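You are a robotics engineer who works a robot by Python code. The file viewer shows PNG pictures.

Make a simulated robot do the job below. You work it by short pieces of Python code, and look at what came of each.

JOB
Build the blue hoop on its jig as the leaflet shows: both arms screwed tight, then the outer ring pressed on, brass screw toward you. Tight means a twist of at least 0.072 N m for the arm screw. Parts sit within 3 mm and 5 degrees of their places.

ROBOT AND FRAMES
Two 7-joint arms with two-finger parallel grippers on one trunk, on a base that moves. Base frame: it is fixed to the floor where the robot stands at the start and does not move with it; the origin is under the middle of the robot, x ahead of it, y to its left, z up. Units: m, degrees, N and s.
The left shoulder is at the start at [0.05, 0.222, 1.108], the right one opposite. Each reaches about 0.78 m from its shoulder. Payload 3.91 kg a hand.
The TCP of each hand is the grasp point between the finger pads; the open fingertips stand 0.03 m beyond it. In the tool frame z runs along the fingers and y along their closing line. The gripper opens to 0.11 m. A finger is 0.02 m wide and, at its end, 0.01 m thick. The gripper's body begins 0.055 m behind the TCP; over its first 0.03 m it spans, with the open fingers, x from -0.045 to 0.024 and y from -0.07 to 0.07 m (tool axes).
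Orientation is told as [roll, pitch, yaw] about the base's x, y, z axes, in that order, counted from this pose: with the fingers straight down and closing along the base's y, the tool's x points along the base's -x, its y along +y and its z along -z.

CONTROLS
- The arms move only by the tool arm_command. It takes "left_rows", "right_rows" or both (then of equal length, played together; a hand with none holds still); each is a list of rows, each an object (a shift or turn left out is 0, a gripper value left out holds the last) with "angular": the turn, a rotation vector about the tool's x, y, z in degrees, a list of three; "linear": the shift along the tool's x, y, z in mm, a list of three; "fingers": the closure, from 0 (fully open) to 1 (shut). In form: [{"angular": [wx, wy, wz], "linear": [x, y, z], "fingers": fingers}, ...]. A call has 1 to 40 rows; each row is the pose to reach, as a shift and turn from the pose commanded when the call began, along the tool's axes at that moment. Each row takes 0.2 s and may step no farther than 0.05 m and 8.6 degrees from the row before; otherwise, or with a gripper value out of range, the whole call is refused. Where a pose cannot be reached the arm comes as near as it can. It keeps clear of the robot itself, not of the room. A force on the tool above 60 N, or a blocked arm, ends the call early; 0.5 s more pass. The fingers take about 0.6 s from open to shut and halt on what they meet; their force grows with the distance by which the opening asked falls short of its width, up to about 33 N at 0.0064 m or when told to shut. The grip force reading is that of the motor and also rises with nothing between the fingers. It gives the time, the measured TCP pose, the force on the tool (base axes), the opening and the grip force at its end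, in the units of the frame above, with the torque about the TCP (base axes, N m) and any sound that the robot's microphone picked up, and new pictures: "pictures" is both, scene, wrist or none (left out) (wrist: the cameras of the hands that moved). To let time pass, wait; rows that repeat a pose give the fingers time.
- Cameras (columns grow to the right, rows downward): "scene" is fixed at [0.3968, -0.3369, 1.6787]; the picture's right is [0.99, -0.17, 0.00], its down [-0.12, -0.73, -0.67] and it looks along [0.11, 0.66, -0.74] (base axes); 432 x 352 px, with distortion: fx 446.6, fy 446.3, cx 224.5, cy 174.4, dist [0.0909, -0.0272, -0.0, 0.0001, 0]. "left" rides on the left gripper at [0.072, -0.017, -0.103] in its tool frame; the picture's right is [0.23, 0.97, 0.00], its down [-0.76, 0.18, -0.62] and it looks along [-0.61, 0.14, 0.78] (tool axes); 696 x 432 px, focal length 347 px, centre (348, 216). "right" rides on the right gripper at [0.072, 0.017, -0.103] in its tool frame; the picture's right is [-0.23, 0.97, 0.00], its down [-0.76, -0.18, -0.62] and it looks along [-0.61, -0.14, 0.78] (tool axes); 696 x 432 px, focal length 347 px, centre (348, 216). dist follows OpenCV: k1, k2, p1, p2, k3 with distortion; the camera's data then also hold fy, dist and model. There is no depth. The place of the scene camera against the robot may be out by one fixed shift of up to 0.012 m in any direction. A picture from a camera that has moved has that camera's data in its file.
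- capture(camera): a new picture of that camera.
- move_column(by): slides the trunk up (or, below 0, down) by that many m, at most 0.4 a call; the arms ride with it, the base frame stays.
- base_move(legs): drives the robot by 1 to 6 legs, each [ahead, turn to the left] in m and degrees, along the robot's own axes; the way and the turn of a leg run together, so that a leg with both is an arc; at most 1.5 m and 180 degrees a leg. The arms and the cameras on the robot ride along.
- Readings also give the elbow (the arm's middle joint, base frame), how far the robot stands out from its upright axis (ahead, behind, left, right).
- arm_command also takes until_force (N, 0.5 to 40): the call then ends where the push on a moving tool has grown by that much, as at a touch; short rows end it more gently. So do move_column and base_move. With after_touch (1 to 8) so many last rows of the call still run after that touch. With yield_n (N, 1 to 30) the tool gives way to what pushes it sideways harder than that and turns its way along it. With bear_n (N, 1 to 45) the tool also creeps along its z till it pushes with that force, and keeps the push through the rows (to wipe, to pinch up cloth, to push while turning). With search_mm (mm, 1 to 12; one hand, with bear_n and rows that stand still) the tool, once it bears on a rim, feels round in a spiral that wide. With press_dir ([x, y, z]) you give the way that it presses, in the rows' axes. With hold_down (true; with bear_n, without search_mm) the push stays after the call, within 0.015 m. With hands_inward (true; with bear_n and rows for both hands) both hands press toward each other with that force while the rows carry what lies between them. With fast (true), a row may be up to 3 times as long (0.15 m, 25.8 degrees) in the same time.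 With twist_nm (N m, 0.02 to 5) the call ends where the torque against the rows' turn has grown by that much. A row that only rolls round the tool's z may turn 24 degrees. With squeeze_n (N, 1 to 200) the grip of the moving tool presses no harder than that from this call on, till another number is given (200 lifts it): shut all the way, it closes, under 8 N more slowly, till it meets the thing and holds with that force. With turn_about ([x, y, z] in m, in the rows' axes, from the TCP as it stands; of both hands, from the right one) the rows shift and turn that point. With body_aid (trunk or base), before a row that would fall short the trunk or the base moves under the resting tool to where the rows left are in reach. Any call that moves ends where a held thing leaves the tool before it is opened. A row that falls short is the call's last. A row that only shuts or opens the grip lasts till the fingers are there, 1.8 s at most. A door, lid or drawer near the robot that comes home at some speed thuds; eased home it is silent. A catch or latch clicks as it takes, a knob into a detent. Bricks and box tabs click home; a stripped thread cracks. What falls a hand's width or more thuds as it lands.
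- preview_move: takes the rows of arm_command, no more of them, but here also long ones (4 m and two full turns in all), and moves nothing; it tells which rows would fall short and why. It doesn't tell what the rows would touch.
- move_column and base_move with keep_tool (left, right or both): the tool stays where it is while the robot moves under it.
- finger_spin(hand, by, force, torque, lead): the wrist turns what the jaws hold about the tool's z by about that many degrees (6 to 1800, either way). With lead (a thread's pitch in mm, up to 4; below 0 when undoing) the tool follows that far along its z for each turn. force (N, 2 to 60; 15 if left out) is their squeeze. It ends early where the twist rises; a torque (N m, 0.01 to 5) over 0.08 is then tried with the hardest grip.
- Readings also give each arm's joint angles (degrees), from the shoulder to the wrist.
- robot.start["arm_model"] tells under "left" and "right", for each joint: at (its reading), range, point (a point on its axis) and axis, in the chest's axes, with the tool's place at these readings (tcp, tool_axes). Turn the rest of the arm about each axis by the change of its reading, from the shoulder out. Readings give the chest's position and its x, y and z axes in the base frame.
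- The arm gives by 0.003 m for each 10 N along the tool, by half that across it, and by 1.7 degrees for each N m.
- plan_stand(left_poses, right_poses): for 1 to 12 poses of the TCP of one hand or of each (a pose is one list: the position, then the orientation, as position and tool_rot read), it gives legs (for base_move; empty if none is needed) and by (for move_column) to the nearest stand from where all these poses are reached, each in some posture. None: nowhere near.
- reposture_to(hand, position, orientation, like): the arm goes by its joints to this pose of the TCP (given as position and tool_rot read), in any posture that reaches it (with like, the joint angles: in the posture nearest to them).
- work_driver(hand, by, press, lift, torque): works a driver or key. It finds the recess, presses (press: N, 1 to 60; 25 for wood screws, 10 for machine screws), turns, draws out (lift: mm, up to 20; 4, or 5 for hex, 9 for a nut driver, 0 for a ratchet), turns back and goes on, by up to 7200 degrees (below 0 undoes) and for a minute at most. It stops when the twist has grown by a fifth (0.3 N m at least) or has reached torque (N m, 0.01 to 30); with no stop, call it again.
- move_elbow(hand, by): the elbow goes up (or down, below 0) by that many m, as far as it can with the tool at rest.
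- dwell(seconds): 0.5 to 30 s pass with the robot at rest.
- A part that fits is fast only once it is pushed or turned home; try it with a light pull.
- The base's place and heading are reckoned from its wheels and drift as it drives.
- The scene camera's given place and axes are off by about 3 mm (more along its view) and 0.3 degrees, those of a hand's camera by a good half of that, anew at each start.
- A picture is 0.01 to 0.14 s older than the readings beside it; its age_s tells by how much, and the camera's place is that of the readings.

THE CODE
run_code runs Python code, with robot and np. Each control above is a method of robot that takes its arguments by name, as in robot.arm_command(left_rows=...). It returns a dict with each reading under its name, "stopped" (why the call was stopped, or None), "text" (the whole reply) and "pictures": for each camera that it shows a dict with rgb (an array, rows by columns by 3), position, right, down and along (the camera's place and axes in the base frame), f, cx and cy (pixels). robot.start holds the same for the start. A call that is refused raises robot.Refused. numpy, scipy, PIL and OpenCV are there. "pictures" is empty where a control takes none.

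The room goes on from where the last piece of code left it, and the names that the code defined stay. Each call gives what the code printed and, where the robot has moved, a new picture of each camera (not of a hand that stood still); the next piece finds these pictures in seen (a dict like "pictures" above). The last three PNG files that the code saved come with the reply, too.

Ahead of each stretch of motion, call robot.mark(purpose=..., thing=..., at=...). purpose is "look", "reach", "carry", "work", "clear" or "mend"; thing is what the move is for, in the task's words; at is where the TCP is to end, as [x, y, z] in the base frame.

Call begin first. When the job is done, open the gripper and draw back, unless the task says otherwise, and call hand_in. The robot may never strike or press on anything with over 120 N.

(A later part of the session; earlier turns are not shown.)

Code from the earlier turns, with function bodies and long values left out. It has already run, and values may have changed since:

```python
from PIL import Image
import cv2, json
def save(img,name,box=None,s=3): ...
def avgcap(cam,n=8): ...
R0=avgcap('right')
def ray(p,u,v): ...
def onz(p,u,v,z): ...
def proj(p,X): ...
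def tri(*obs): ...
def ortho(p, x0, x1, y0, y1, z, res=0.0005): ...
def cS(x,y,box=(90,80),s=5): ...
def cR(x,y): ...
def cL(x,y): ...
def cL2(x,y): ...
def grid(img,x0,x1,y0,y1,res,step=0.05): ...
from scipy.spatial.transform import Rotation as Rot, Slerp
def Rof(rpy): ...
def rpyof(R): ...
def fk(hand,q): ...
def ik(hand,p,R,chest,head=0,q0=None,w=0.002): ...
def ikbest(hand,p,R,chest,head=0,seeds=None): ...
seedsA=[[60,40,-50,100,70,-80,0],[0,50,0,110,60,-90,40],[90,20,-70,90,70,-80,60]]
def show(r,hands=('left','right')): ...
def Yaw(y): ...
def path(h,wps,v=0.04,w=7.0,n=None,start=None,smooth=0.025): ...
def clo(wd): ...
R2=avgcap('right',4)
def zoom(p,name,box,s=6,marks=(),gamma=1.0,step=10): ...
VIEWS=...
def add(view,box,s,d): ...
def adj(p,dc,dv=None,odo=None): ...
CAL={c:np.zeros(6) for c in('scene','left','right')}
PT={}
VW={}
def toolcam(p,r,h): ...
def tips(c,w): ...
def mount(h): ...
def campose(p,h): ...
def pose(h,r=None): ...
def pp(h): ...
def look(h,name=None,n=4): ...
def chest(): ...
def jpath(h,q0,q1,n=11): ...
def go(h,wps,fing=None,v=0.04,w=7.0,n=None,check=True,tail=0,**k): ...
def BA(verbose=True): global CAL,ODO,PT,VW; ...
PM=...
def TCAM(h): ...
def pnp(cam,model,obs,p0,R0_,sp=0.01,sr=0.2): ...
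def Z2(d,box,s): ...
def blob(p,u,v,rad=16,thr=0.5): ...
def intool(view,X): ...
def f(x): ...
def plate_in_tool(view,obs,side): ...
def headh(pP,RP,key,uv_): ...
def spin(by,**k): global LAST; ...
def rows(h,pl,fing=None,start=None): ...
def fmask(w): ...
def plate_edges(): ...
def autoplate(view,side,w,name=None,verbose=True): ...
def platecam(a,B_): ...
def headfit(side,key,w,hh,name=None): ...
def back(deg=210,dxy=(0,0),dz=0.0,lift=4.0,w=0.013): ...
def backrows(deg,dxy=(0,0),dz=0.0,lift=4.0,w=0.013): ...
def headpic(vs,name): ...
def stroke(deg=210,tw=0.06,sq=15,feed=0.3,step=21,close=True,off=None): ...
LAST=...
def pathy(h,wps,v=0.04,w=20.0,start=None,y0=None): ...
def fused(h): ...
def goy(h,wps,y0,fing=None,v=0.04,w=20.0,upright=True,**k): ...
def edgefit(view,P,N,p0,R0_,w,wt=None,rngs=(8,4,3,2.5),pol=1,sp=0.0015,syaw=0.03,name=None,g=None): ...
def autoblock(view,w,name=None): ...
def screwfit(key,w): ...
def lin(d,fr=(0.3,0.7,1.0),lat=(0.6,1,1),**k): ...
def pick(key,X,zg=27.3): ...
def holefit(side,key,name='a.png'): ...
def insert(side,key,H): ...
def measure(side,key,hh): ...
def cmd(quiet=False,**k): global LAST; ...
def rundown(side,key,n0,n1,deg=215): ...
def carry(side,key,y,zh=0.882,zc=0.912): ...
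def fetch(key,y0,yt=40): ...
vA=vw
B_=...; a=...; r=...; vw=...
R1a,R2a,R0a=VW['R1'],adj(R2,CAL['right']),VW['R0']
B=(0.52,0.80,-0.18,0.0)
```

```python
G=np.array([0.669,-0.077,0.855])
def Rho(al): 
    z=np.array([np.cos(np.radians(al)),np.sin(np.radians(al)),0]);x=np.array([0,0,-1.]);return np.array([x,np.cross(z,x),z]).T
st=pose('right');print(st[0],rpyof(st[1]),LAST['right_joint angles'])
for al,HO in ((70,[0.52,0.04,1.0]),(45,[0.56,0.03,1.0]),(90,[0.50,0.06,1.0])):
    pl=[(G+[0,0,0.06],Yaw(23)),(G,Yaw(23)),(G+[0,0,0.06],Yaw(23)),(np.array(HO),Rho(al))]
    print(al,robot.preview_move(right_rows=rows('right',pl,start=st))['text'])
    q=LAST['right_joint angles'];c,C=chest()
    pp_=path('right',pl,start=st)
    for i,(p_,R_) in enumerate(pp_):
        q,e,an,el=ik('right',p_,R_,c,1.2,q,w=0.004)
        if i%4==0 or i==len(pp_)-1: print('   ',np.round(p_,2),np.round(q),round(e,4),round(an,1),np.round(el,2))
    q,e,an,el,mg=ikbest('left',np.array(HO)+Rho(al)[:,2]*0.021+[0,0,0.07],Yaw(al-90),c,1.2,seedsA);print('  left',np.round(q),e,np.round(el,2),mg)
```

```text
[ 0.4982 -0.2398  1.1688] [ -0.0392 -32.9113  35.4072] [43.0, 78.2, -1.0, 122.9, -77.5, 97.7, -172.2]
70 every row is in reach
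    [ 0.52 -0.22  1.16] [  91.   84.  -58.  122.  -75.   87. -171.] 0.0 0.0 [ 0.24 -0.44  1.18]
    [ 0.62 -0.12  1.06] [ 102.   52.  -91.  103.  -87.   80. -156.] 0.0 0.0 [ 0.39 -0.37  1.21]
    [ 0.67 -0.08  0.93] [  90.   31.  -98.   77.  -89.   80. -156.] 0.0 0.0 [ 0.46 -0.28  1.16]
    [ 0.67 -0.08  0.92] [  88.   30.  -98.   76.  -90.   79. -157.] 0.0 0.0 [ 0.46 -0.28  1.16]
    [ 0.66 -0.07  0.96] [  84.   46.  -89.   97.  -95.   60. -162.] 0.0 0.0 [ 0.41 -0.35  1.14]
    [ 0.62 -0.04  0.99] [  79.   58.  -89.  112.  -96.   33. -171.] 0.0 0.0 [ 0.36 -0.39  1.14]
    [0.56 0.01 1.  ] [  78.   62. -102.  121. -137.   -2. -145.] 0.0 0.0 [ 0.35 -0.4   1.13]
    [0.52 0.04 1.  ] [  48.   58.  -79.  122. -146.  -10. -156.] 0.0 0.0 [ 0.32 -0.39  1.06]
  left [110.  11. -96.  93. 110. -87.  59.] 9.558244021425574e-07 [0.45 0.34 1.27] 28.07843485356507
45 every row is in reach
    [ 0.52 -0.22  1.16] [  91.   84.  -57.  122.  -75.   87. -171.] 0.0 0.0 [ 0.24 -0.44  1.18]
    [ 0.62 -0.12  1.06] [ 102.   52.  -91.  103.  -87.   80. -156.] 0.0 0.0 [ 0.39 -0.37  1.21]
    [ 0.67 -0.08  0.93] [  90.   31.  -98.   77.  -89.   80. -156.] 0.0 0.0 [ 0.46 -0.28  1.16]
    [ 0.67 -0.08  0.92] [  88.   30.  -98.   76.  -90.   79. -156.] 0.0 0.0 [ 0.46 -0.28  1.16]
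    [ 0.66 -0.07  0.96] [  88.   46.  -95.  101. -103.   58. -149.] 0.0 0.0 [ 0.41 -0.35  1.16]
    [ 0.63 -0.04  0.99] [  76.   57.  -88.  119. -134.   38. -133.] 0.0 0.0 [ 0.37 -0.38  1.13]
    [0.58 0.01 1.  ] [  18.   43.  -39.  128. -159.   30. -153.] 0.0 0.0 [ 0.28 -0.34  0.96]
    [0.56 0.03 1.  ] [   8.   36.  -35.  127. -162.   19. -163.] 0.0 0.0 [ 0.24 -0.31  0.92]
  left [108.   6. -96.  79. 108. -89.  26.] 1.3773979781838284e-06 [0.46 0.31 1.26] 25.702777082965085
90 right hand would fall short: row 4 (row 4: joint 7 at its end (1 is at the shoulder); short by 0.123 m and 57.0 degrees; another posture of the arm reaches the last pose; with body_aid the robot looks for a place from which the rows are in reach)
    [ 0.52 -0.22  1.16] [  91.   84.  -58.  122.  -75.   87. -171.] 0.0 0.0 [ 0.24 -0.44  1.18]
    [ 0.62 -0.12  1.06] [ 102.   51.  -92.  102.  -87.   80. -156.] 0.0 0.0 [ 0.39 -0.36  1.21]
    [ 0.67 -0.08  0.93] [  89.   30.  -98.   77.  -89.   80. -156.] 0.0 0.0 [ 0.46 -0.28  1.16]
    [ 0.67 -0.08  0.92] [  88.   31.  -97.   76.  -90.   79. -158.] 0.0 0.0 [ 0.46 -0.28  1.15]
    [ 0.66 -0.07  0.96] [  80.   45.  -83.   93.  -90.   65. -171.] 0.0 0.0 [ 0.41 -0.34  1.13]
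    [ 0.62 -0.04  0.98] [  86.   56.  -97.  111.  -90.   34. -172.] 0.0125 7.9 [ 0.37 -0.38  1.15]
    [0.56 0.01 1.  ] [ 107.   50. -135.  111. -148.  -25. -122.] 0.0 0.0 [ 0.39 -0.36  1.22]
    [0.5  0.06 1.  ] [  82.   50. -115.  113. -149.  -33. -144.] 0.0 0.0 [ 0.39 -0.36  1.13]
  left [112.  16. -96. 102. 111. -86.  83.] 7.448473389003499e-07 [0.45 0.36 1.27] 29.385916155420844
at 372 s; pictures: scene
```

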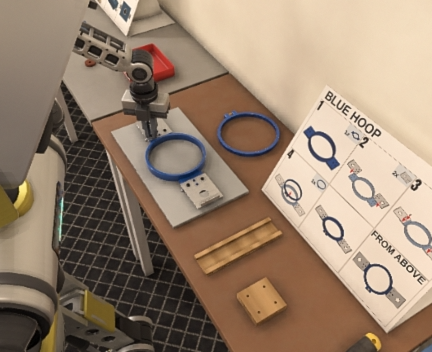

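```python
def Rho(al): 
    z=np.array([np.cos(np.radians(al)),np.sin(np.radians(al)),0]);x=np.array([0,0,1.]);return np.array([x,np.cross(z,x),z]).T
st=pose('right')
for al,HO in ((30,[0.54,0.03,1.0]),(45,[0.53,0.04,1.0]),(70,[0.52,0.04,1.0])):
    pl=[([0.58,-0.16,1.06],Rof([0,0,-60])),(G+[0,0,0.08],Yaw(-157)),(G,Yaw(-157)),(G+[0,0,0.07],Yaw(-157)),(np.array(HO),Rho(al))]
    pl=[(np.array(a_,float),b_) for a_,b_ in pl]
    print(al,robot.preview_move(right_rows=rows('right',pl[:4],start=st))['text'])
    q=LAST['right_joint angles'];c,C=chest()
    pp_=path('right',pl,start=st)
    for i,(p_,R_) in enumerate(pp_):
        q,e,an,el=ik('right',p_,R_,c,1.2,q,w=0.004)
        if i%4==0 or i==len(pp_)-1: print('   ',np.round(p_,2),np.round(q),round(e,4),round(an,1),np.round(el,2))
```

```text
30 every row is in reach
    [ 0.5  -0.24  1.17] [  83.   88.  -47.  123.  -73.   88. -171.] 0.0 0.0 [ 0.22 -0.45  1.18]
    [ 0.52 -0.22  1.14] [ 108.   78.  -78.  123.  -82.   91. -137.] 0.0 0.0 [ 0.27 -0.44  1.2 ]
    [ 0.54 -0.19  1.11] [ 114.   67.  -93.  118.  -83.   92. -107.] 0.0 0.0 [ 0.31 -0.41  1.22]
    [ 0.57 -0.17  1.08] [ 114.   57. -101.  108.  -79.   92.  -82.] 0.0 0.0 [ 0.36 -0.38  1.24]
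    [ 0.59 -0.15  1.05] [ 109.   49. -103.   99.  -77.   90.  -57.] 0.0 0.0 [ 0.39 -0.36  1.23]
    [ 0.62 -0.12  1.02] [ 105.   41. -103.   90.  -79.   87.  -31.] 0.0 0.0 [ 0.42 -0.32  1.22]
    [ 0.65 -0.09  0.99] [  99.   33. -102.   81.  -81.   85.   -5.] 0.0 0.0 [ 0.45 -0.29  1.21]
    [ 0.67 -0.08  0.94] [  92.   29. -100.   75.  -86.   82.   21.] 0.0 0.0 [ 0.46 -0.27  1.17]
    [ 0.67 -0.08  0.92] [ 88.  29. -99.  74. -89.  80.  24.] 0.0 0.0 [ 0.46 -0.27  1.16]
    [ 0.66 -0.07  0.96] [  85.   44.  -89.  101. -108.   66.   37.] 0.0 0.0 [ 0.42 -0.34  1.15]
    [ 0.62 -0.04  0.99] [  57.   51.  -66.  123. -144.   59.   49.] 0.0 0.0 [ 0.36 -0.37  1.07]
    [0.57 0.01 1.  ] [  -6.   -0.  -15.  134. -163.   50.  -15.] 0.0 0.0 [ 0.17 -0.14  0.87]
    [0.54 0.03 1.  ] [ -17.   -7.  -16.  134. -153.   35.  -34.] 0.0 0.0 [ 0.12 -0.11  0.88]
45 every row is in reach
    [ 0.5  -0.24  1.17] [  83.   88.  -47.  123.  -73.   88. -171.] 0.0 0.0 [ 0.22 -0.45  1.18]
    [ 0.52 -0.22  1.14] [ 108.   78.  -78.  123.  -82.   91. -137.] 0.0 0.0 [ 0.27 -0.44  1.2 ]
    [ 0.54 -0.19  1.11] [ 114.   67.  -93.  118.  -83.   92. -107.] 0.0 0.0 [ 0.31 -0.41  1.22]
    [ 0.57 -0.17  1.08] [ 114.   56. -101.  108.  -79.   92.  -81.] 0.0 0.0 [ 0.36 -0.38  1.24]
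    [ 0.59 -0.15  1.05] [ 109.   48. -103.   99.  -77.   90.  -57.] 0.0 0.0 [ 0.39 -0.35  1.23]
    [ 0.63 -0.12  1.02] [ 104.   40. -103.   90.  -79.   87.  -30.] 0.0 0.0 [ 0.42 -0.32  1.22]
    [ 0.66 -0.09  0.99] [  99.   33. -102.   80.  -81.   84.   -4.] 0.0 0.0 [ 0.45 -0.29  1.21]
    [ 0.67 -0.08  0.94] [  91.   29. -100.   75.  -86.   81.   22.] 0.0 0.0 [ 0.46 -0.27  1.17]
    [ 0.67 -0.08  0.92] [ 89.  29. -99.  74. -88.  80.  24.] 0.0 0.0 [ 0.46 -0.27  1.16]
    [ 0.66 -0.07  0.96] [  83.   46.  -87.  101. -105.   64.   30.] 0.0 0.0 [ 0.41 -0.34  1.14]
    [ 0.62 -0.03  0.99] [  51.   53.  -58.  121. -132.   52.   34.] 0.0 0.0 [ 0.35 -0.37  1.05]
    [0.56 0.02 1.  ] [  -1.   13.  -15.  132. -141.   49.  -17.] 0.0 0.0 [ 0.2  -0.21  0.88]
    [0.53 0.04 1.  ] [ -10.    9.  -17.  132. -133.   37.  -34.] 0.0 0.0 [ 0.15 -0.19  0.87]
70 every row is in reach
    [ 0.5  -0.24  1.17] [  83.   88.  -47.  123.  -73.   88. -171.] 0.0 0.0 [ 0.22 -0.45  1.18]
    [ 0.52 -0.22  1.14] [ 108.   78.  -78.  123.  -82.   91. -137.] 0.0 0.0 [ 0.27 -0.44  1.2 ]
    [ 0.54 -0.19  1.11] [ 114.   67.  -93.  118.  -83.   92. -106.] 0.0 0.0 [ 0.31 -0.41  1.22]
    [ 0.57 -0.17  1.08] [ 114.   56. -101.  108.  -79.   92.  -81.] 0.0 0.0 [ 0.36 -0.38  1.24]
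    [ 0.59 -0.15  1.05] [ 109.   48. -103.   99.  -77.   90.  -57.] 0.0 0.0 [ 0.39 -0.35  1.23]
    [ 0.63 -0.12  1.02] [ 104.   40. -103.   90.  -79.   87.  -30.] 0.0 0.0 [ 0.42 -0.32  1.22]
    [ 0.66 -0.09  0.99] [  99.   33. -102.   80.  -81.   84.   -4.] 0.0 0.0 [ 0.45 -0.29  1.2 ]
    [ 0.67 -0.08  0.94] [  91.   29. -100.   75.  -87.   81.   22.] 0.0 0.0 [ 0.46 -0.27  1.17]
    [ 0.67 -0.08  0.92] [ 89.  29. -99.  74. -88.  80.  24.] 0.0 0.0 [ 0.46 -0.27  1.16]
    [ 0.66 -0.07  0.96] [ 82.  46. -85.  96. -96.  65.  18.] 0.0 0.0 [ 0.41 -0.34  1.14]
    [ 0.62 -0.04  0.99] [  63.   56.  -69.  112. -100.   44.    7.] 0.0 0.0 [ 0.36 -0.38  1.09]
    [0.57 0.   1.  ] [ 43.  59. -60. 121. -91.  18. -20.] 0.0 0.0 [ 0.31 -0.39  1.05]
    [0.52 0.04 1.  ] [ 21.  49. -45. 122. -62.  17. -68.] 0.0 0.0 [ 0.28 -0.36  0.98]
at 372 s; pictures: scene
```

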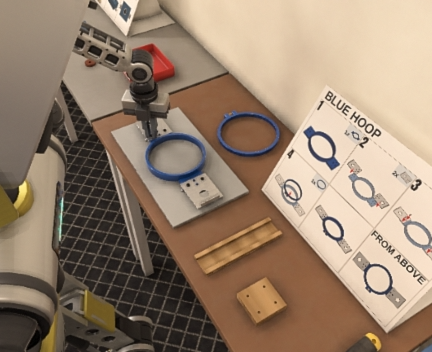

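```python
pL,RL=fused('left');pR,RR=fused('right')
cmd(left_rows=[{'fingers':clo(0.011)}],quiet=True)
plr=path('right',[(np.array([0.58,-0.16,1.06]),Rof([0,0,-60])),(G+[0,0,0.085],Yaw(-152)),(G+[0,0,0.06],Yaw(-157))],start=(pR,RR),w=8)
N=len(plr)
pll=path('left',[(pL+[0,0,0.02],RL),(pL+[0.004,-0.012,0.06],Yaw(-98)),(np.array([0.45,0.33,1.07]),Yaw(-35))],start=(pL,RL),n=N,v=0.02,w=6)
rl=rows('left',pll,[None if i<6 else clo(0.06) for i in range(N)],start=(pL,RL));rr=rows('right',plr,clo(0.052),start=(pR,RR))
t=robot.preview_move(left_rows=rl,right_rows=rr)['text'];print(N,t)
if 'every row' in t:
    robot.mark(purpose='reach',thing='screwdriver (right hand); left hand toward the hand-over',at=[float(x) for x in G])
    r=cmd(left_rows=rl,right_rows=rr);pp('left');pp('right')
    R3=look('right','R3');L30=look('left','L30')
    B=(0.52,0.80,-0.18,0.0);Image.fromarray(grid(ortho(R3,*B,0.834,0.0003),*B,0.0003,0.02)).save('a.png')
```

```text
27 every row is in reach
t 378.3 stopped None
left p [0.4522, 0.3308, 1.0692] rot [0.1, 0.0, -35.0] F [0.2, 1.0, -0.1] T [-0.01, 0.0, 0.01] w 0.0602 gf 0.0 q [75.4, 64.1, -53.3, 128.6, 100.0, -112.3, 28.2]
right p [0.6704, -0.0774, 0.9125] rot [0.0, -0.3, -156.7] F [-0.5, 0.0, -0.1] T [-0.04, -0.01, 0.01] w 0.0526 gf 0.0 q [77.0, 28.4, -81.9, 73.3, -101.5, 88.8, 22.2]
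left pose [0.4523 0.3311 1.07  ] [  0.08  -0.04 -34.9 ]
right pose [ 0.6708 -0.0782  0.9114] [   0.15   -0.24 -156.68]
at 378 s; pictures: scene, right, left, a.png
```

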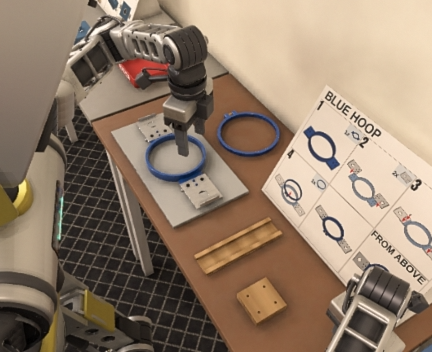

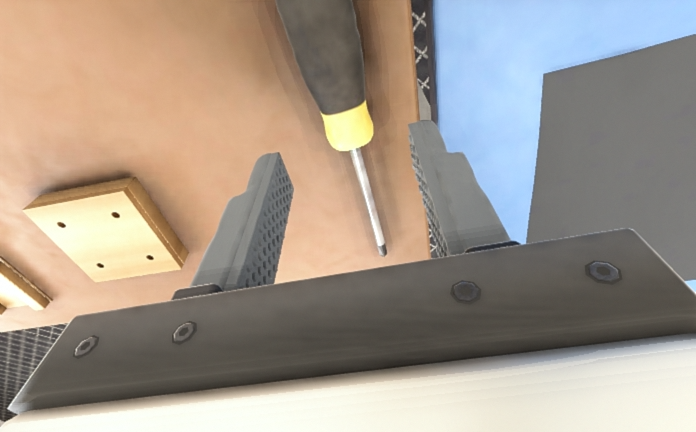

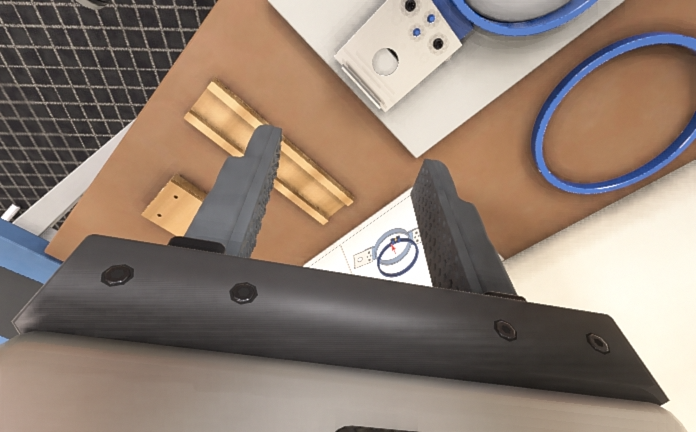

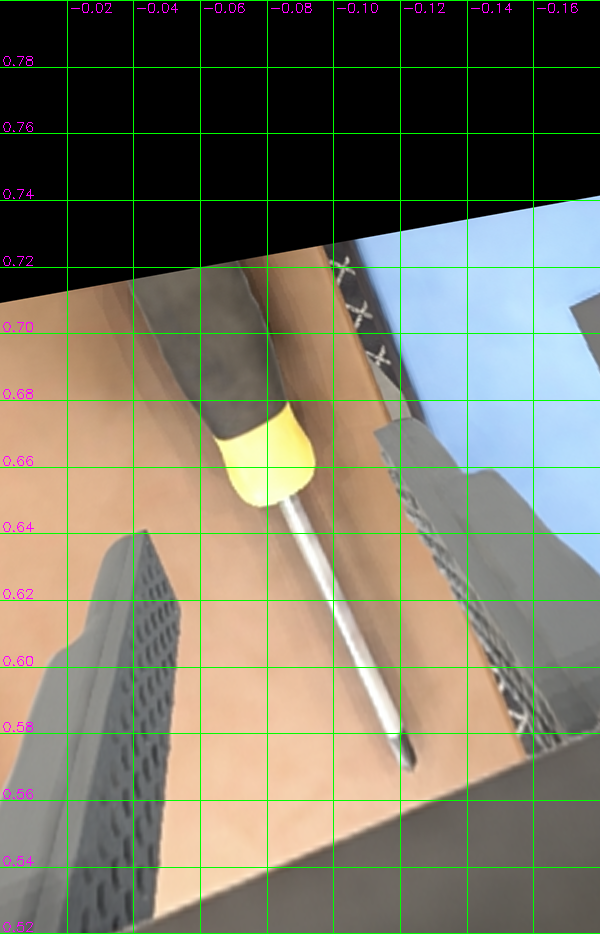

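```python
zoom(R3,'a.png',(250,0,450,270),6,step=20)
zoom(R3,'b.png',(10,160,210,300),7,step=20)
a=np.hstack([cv2.resize(R0['rgb'][y:y+80,x:x+70],None,fx=10,fy=10,interpolation=cv2.INTER_CUBIC) for x,y in((180,150),(460,90))]);Image.fromarray(a).save('c.png')
```

```text
at 378 s; pictures: a.png, b.png, c.png
```

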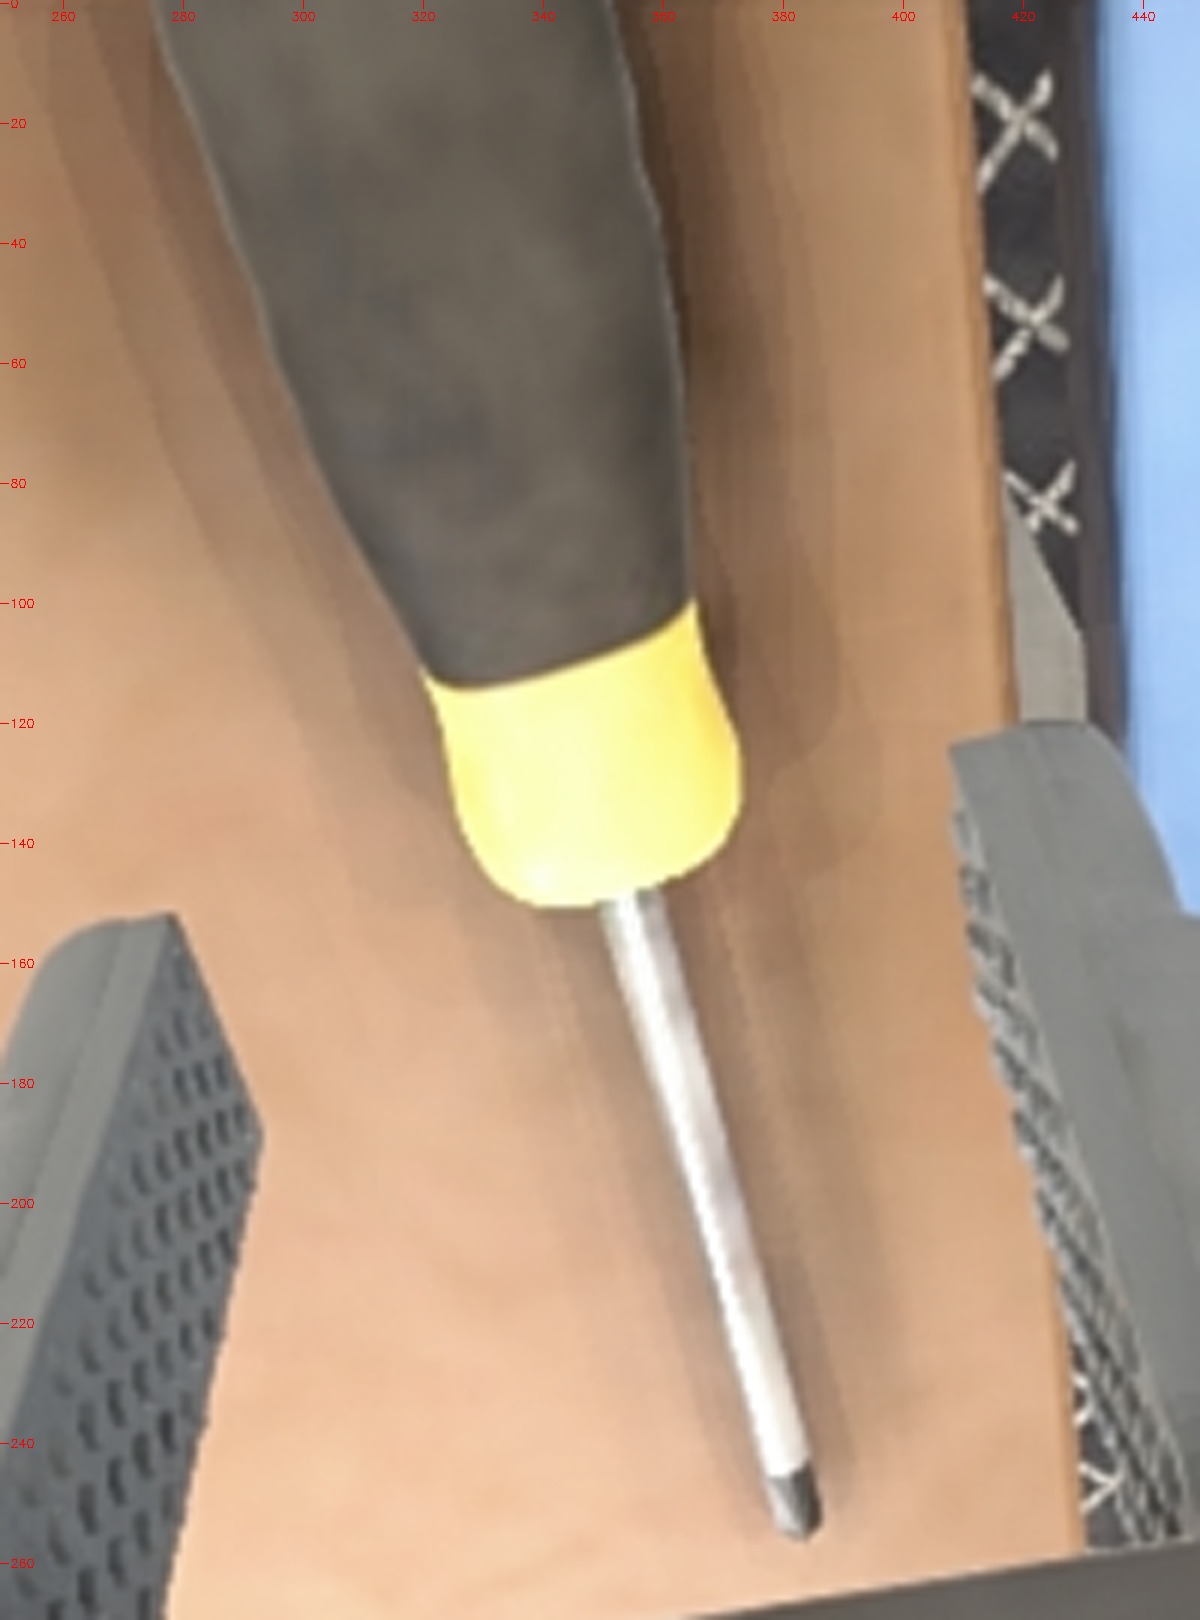

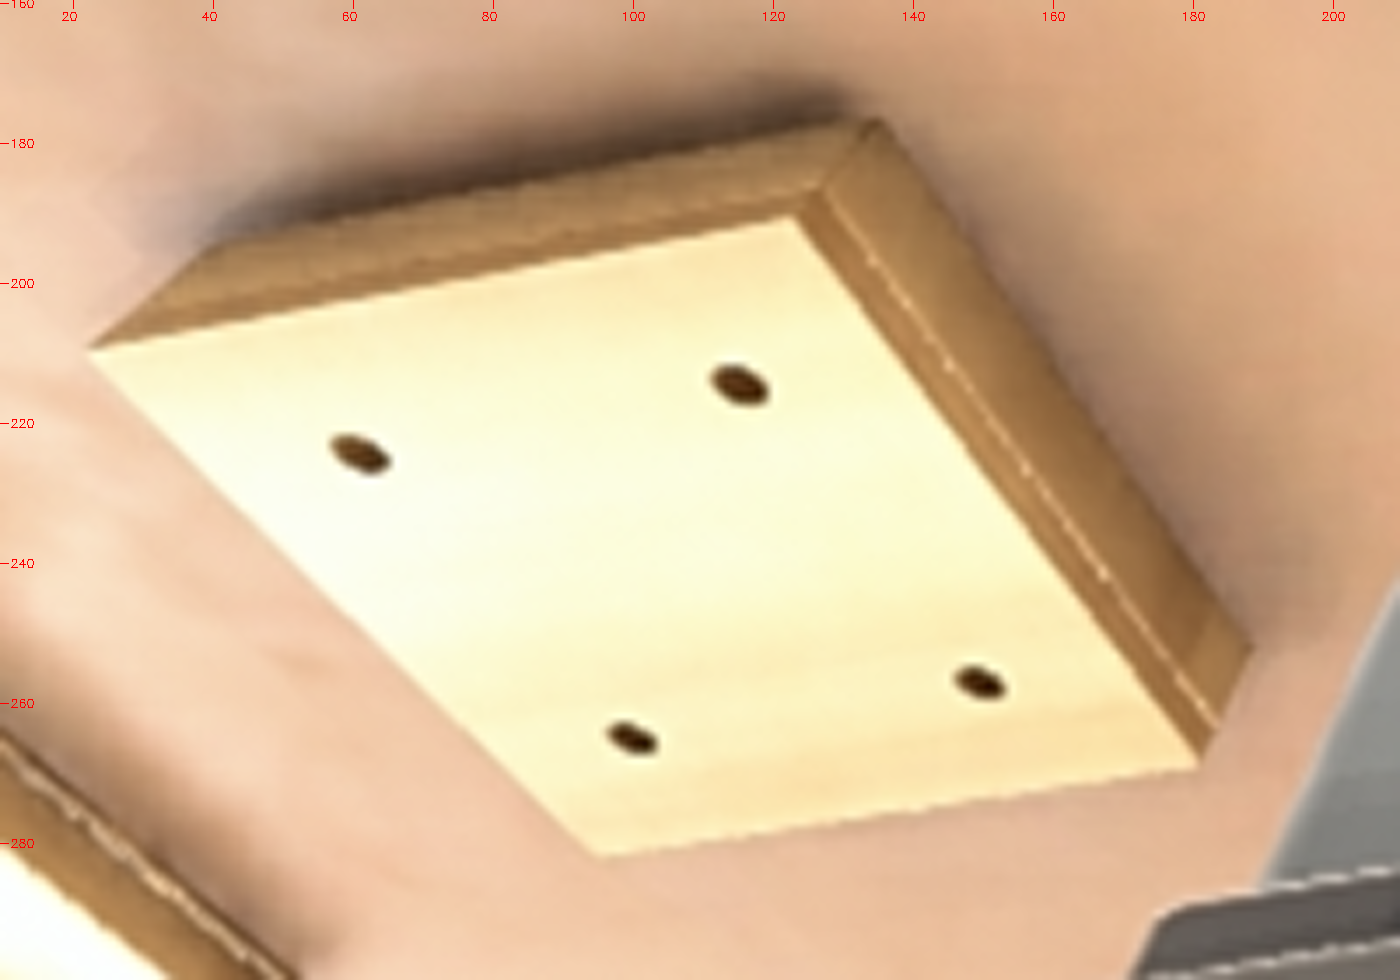

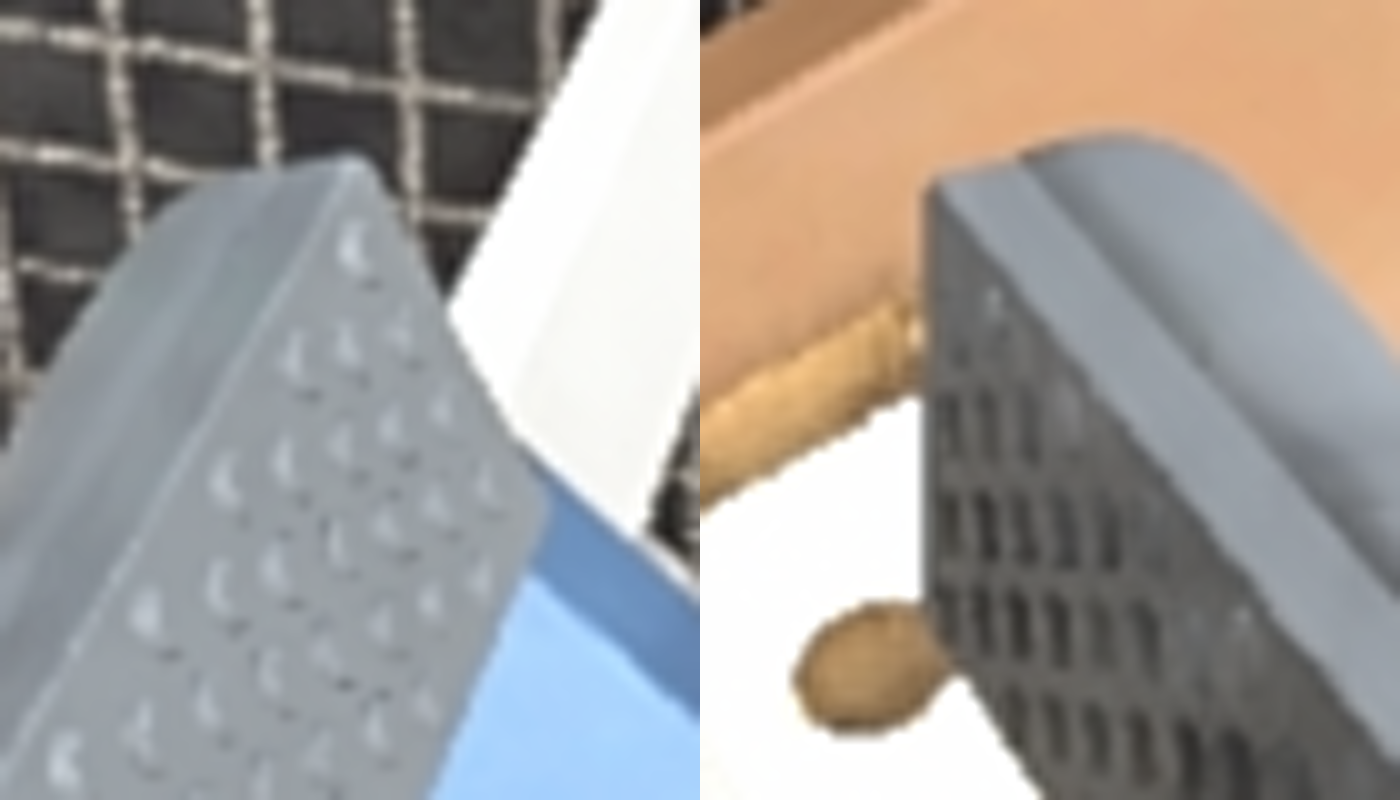

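```python
from PIL import Image
for c in ['right','scene','left']:
    r=robot.capture(camera=c)
    pic=r['pictures'][c]
    Image.fromarray(pic['rgb']).save(f'cur_{c}.png')
print(r['text'])
```

```text
taken
at 378 s; pictures: cur_right.png, cur_scene.png, cur_left.png
```

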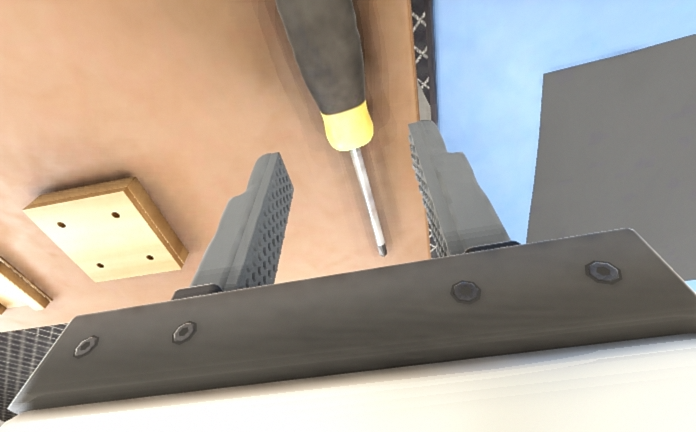

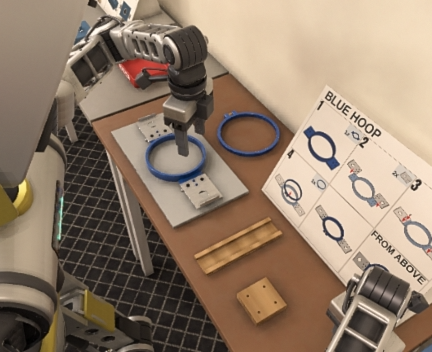

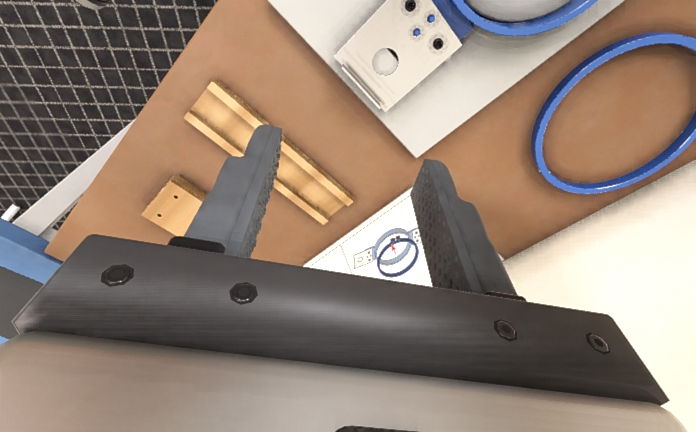

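```python
print(G)
robot.mark(purpose="reach",thing="screwdriver",at=[float(x) for x in G])
r=go('right',[(G,Yaw(-157))],v=0.02,until_force=6,pictures='none')
print(r['stopped'])
v=look('right','R4');zoom(v,'a.png',(150,0,550,300),3)
```

```text
[ 0.669 -0.077  0.855]
t 380.9 stopped None
right p [0.6676, -0.077, 0.8581] rot [-0.1, 0.5, -157.2] F [-1.3, 0.5, -0.3] T [-0.02, 0.02, -0.03] w 0.0526 gf 0.1 q [72.0, 27.4, -83.6, 70.9, -104.5, 82.5, 21.9]
right pose [ 0.6664 -0.0767  0.8595] [  -0.12    0.3  -157.23]
   err mm [-2.6  0.3  4.5] deg [ 0.23 -0.22 -0.23]
None
at 381 s; pictures: scene, right, a.png
```

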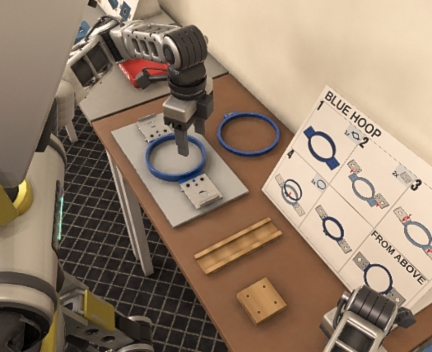

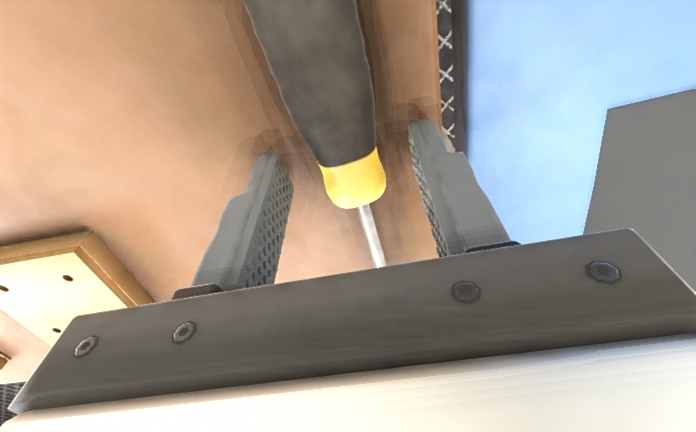

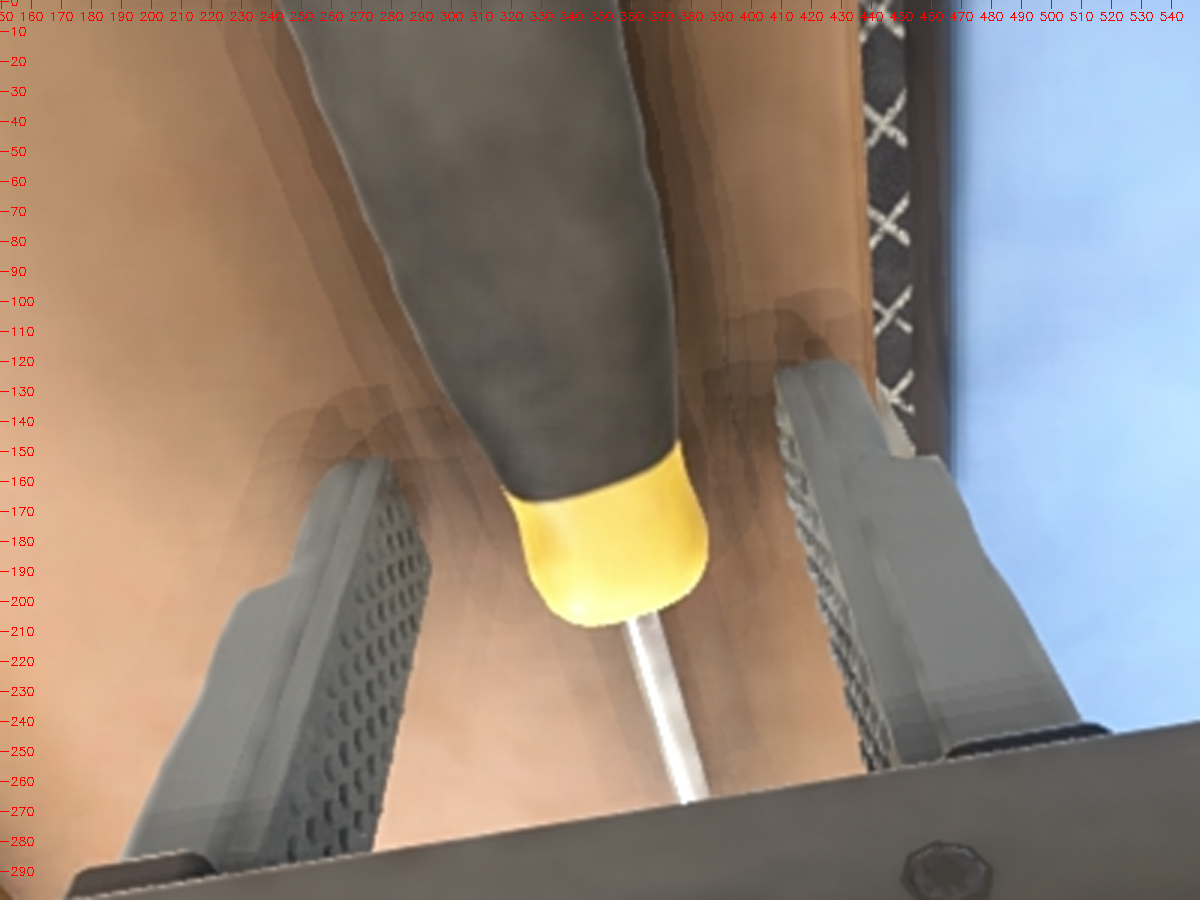

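```python
print(VIEWS.keys())
v3=adj(VIEWS['R3'][0],CAL['right']);v4=adj(VIEWS['R4'][0],CAL['right'])
zoom(v3,'a.png',(290,70,410,190),8);zoom(v4,'b.png',(290,110,410,230),8)
print(campose(VIEWS['R3'][0],'right')[0],campose(VIEWS['R4'][0],'right')[0])
```

```text
dict_keys(['S0', 'L0', 'R0', 'L1', 'R1', 'L2', 'R2', 'L3', 'L4', 'L5', 'L6', 'L7', 'L8', 'L9', 'L10', 'L11', 'L12', 'L13', 'L14', 'L15', 'L16', 'L17', 'L18', 'L19', 'L20', 'L21', 'L22', 'L23', 'L24', 'L25', 'L26', 'L27', 'L28', 'L29', 'R3', 'L30', 'R4'])
[ 0.6708 -0.0782  0.9114] [ 0.6664 -0.0767  0.8595]
at 381 s; pictures: a.png, b.png
```

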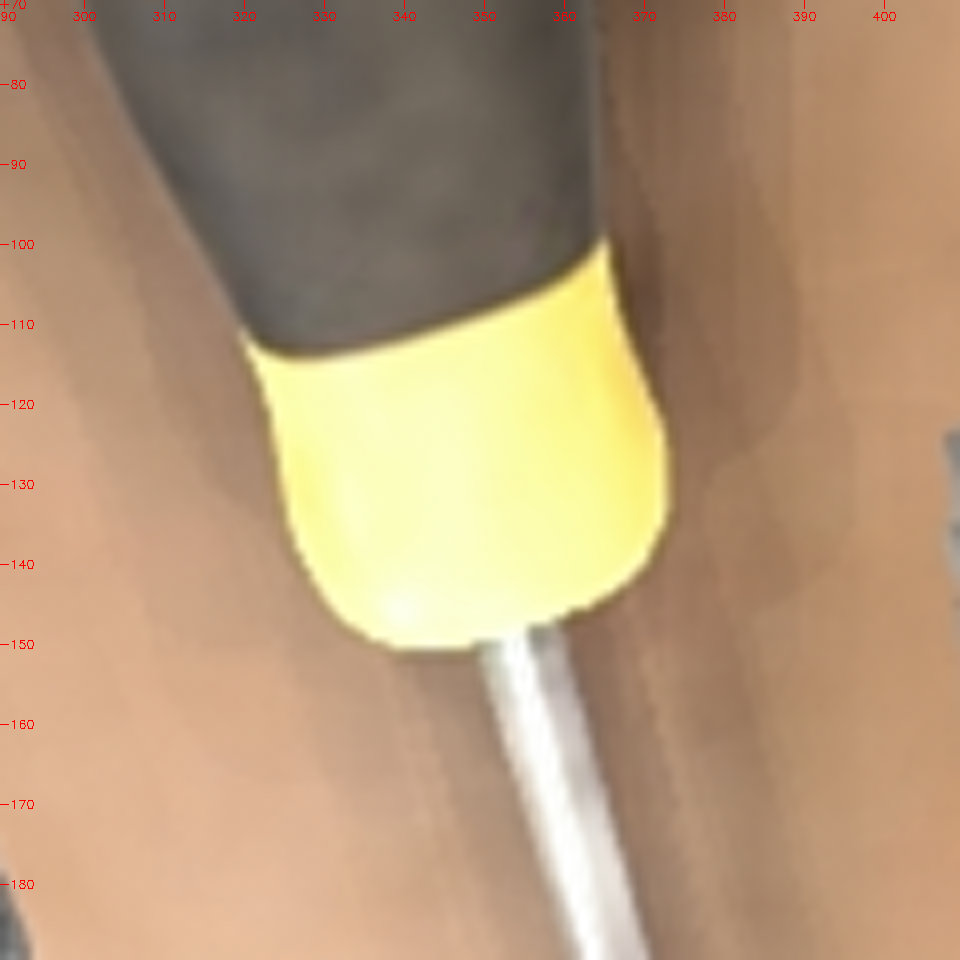

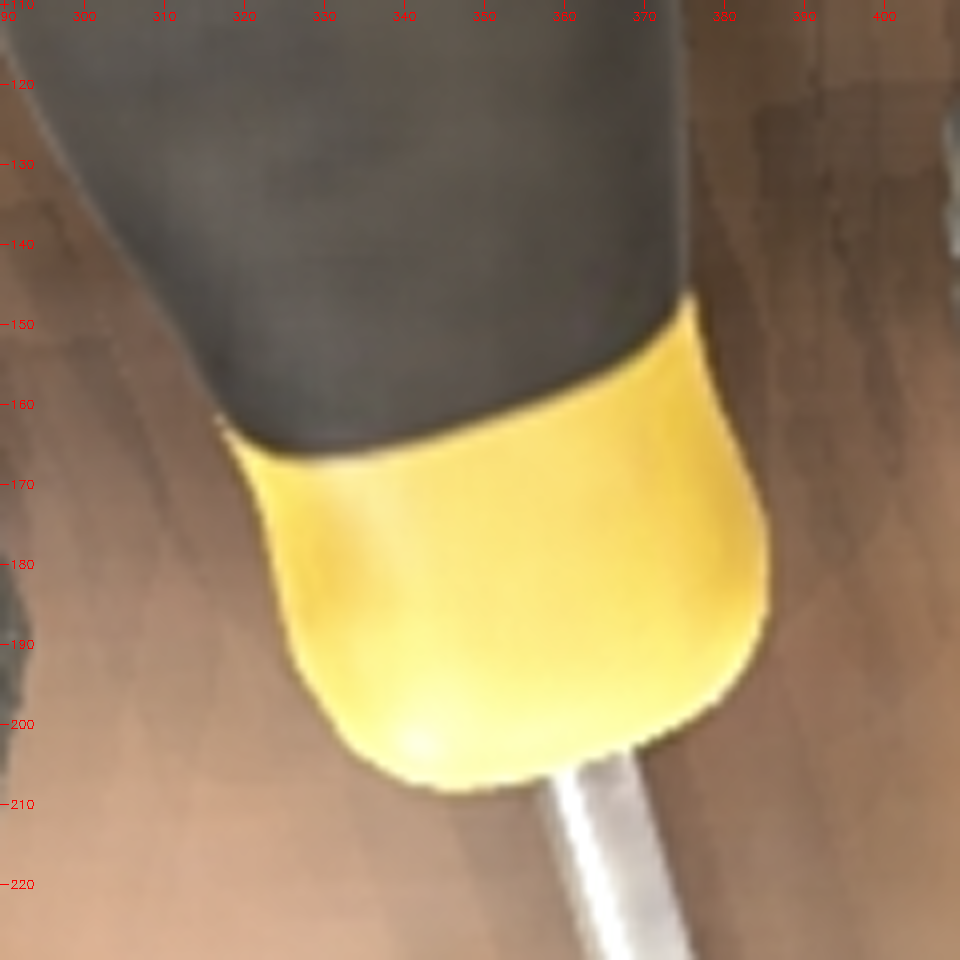

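```python
A,e=tri((v3,319.8,110.5),(v4,317.0,161.5));B,e2=tri((v3,365.2,99),(v4,375.6,145.5))
print(A,e,B,e2,np.linalg.norm(A-B))
p,R=pose('right');print(R.T@((A+B)/2-p)*1000)
tr=TCAM('right')
for u,v_ in [(278.5,151.5),(293.2,188.3),(407.5,124)]:
    o,d=ray(tr,u,v_);print((o+d*(0.03-o[2])/d[2])*1000)
for zz in (0.020,0.025,0.030):
  a=[];
  for u,v_ in [(317,161.5),(375.6,145.5)]:
    o,d=ray(tr,u,v_);a.append((o+d*(zz-o[2])/d[2])*1000)
  print(a,np.linalg.norm(a[0]-a[1]))
```

```text
[ 0.6815 -0.0641  0.8627] [array([0.3, 0.1]), array([-0.4, -0.1])] [ 0.6886 -0.0827  0.859 ] [array([-1.2,  0.2]), array([ 1.7, -0.3])] 0.020244658804862863
[18.4306  4.1694 -1.3184]
[  9.2913 -27.6177  30.    ]
[ -9.8942 -27.6301  30.    ]
[ 9.1221 26.8192 30.    ]
[array([  6.3326, -10.9097,  20.    ]), array([ 7.9232, 13.0105, 20.    ])] 23.973093087241544
[array([  3.6557, -12.0449,  25.    ]), array([ 5.3121, 12.8634, 25.    ])] 24.963247526309548
[array([  0.9789, -13.18  ,  30.    ]), array([ 2.7009, 12.7162, 30.    ])] 25.953401965377545
at 381 s; pictures: none, as the robot has not moved
```

```python
r=cmd(right_rows=[{'linear':[1.5,0,4]},{'linear':[2,0,6]}],until_force=4)
if r['stopped'] is None:
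    r=cmd(right_rows=[{'fingers':1.0}],squeeze_n=200)
v=look('right','R5');zoom(v,'a.png',(200,0,500,300),3);pp('right')
```

```text
t 381.7 stopped None
right p [0.6689, -0.0758, 0.8525] rot [-0.1, 0.2, -157.1] F [0.0, 0.1, -0.2] T [0.0, -0.01, 0.01] w 0.0526 gf 0.1 q [71.4, 26.5, -83.9, 69.4, -104.8, 81.8, 21.4]
t 382.2 stopped None
right p [0.6688, -0.076, 0.8526] rot [0.0, 0.2, -157.1] F [-1.0, -0.3, 1.3] T [0.01, 0.01, -0.01] w 0.0266 gf 33.1 q [71.5, 26.5, -83.9, 69.4, -104.8, 81.8, 21.4]
right pose [ 0.6686 -0.0749  0.8524] [  -0.04    0.29 -157.21]
at 382 s; pictures: scene, right, a.png
```

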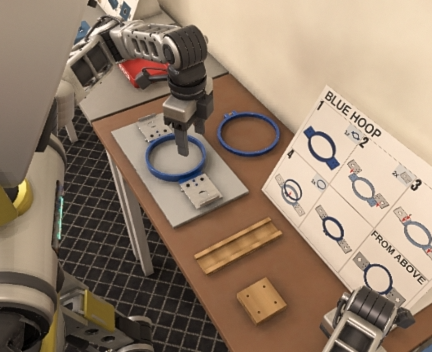

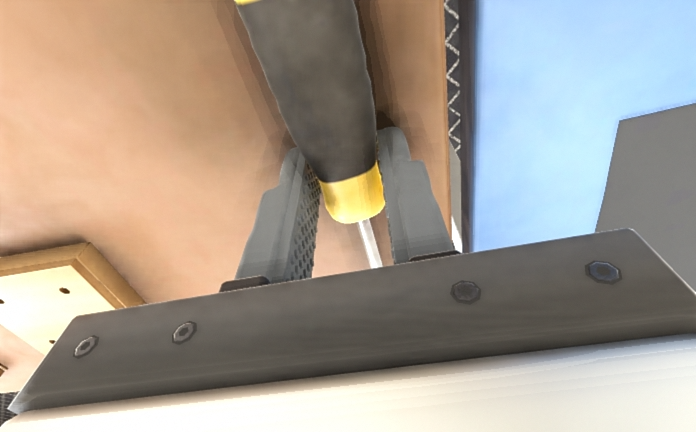

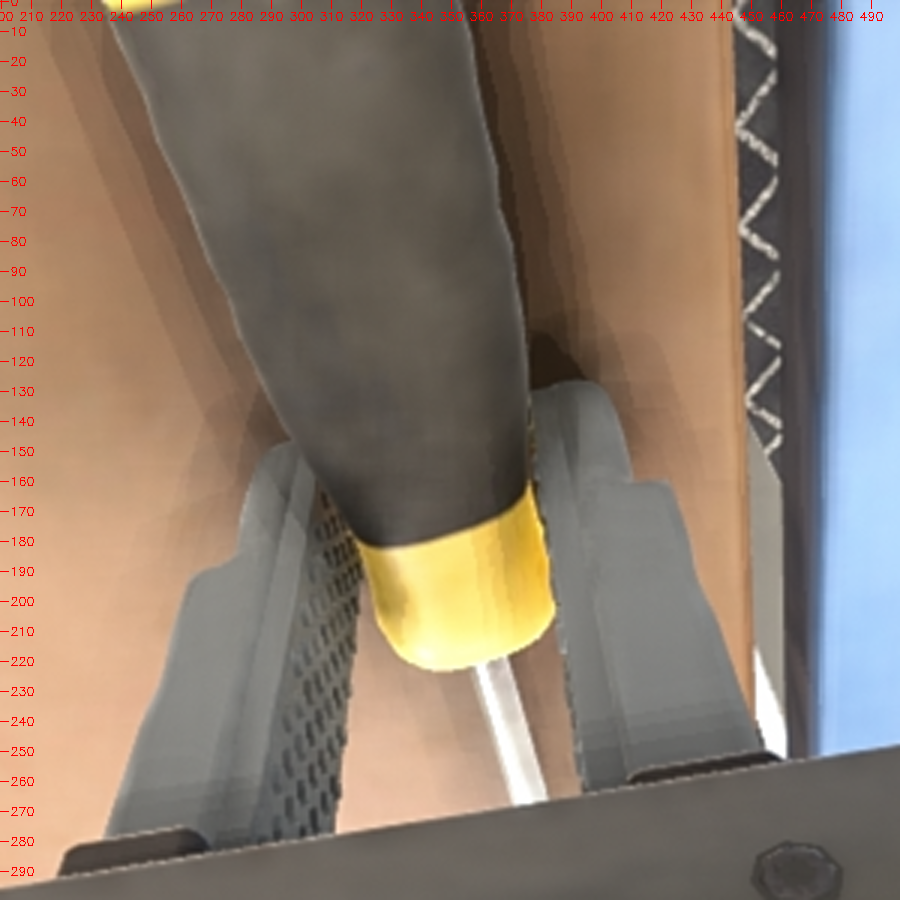

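```python
GR=pose('right');GR=((np.array([0.6688,-0.076,0.8526])+GR[0])/2,GR[1])
HO=np.array([0.52,0.04,1.0])
stR=fused('right');stL=fused('left')
from scipy.spatial.transform import Slerp
sl=Slerp([0,1],Rot.from_matrix([stR[1],Rho(70)]))
wR=[(stR[0]+[0,0,0.05],stR[1]),(np.array([0.62,-0.04,0.975]),sl(0.35).as_matrix()),(HO,Rho(70))]
plR=path('right',wR,v=0.035,w=7,start=stR)
for p,R in plR: print(np.round(p,3),'tip',np.round(p+R@[-0.115,0,0.028],3),'butt',np.round(p+R@[0.098,0,0.018],3))
rwR=rows('right',plR,start=stR)
print(robot.preview_move(right_rows=rwR)['text'])
for z in (1.07,1.10,1.14):
    plL=path('left',[(np.array([0.527,0.06,z]),Yaw(-20))],start=stL)
    print(z,robot.preview_move(left_rows=rows('left',plL,start=stL))['text'])
```

```text
[ 0.669 -0.075  0.871] tip [ 0.563 -0.12   0.842] butt [ 0.759 -0.037  0.853]
[ 0.669 -0.075  0.901] tip [ 0.563 -0.12   0.873] butt [ 0.759 -0.037  0.884]
[ 0.666 -0.074  0.921] tip [ 0.564 -0.12   0.882] butt [ 0.756 -0.031  0.912]
[ 0.659 -0.068  0.938] tip [ 0.562 -0.115  0.889] butt [ 0.747 -0.022  0.939]
[ 0.648 -0.061  0.953] tip [ 0.557 -0.107  0.893] butt [ 0.734 -0.011  0.964]
[ 0.636 -0.052  0.964] tip [ 0.552 -0.098  0.895] butt [0.719 0.    0.985]
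[ 0.625 -0.044  0.972] tip [ 0.548 -0.087  0.894] butt [0.703 0.01  1.003]
[ 0.615 -0.036  0.977] tip [ 0.545 -0.076  0.89 ] butt [0.689 0.018 1.017]
[ 0.605 -0.029  0.982] tip [ 0.544 -0.065  0.887] butt [0.674 0.025 1.031]
[ 0.596 -0.021  0.985] tip [ 0.543 -0.053  0.884] butt [0.658 0.031 1.043]
[ 0.586 -0.014  0.989] tip [ 0.542 -0.039  0.882] butt [0.642 0.036 1.055]
[ 0.576 -0.006  0.992] tip [ 0.541 -0.025  0.881] butt [0.625 0.041 1.065]
[0.566 0.002 0.994] tip [ 0.539 -0.01   0.88 ] butt [0.607 0.045 1.074]
[0.556 0.01  0.997] tip [0.538 0.006 0.88 ] butt [0.59  0.048 1.082]
[0.546 0.018 0.998] tip [0.536 0.023 0.88 ] butt [0.572 0.051 1.089]
[0.536 0.027 0.999] tip [0.534 0.04  0.882] butt [0.554 0.054 1.094]
[0.525 0.036 1.   ] tip [0.531 0.057 0.884] butt [0.535 0.056 1.097]
[0.52 0.04 1.  ] tip [0.53  0.066 0.885] butt [0.526 0.057 1.098]
every row is in reach
1.07 every row is in reach
1.1 every row is in reach
1.14 every row is in reach
at 382 s; pictures: scene
```

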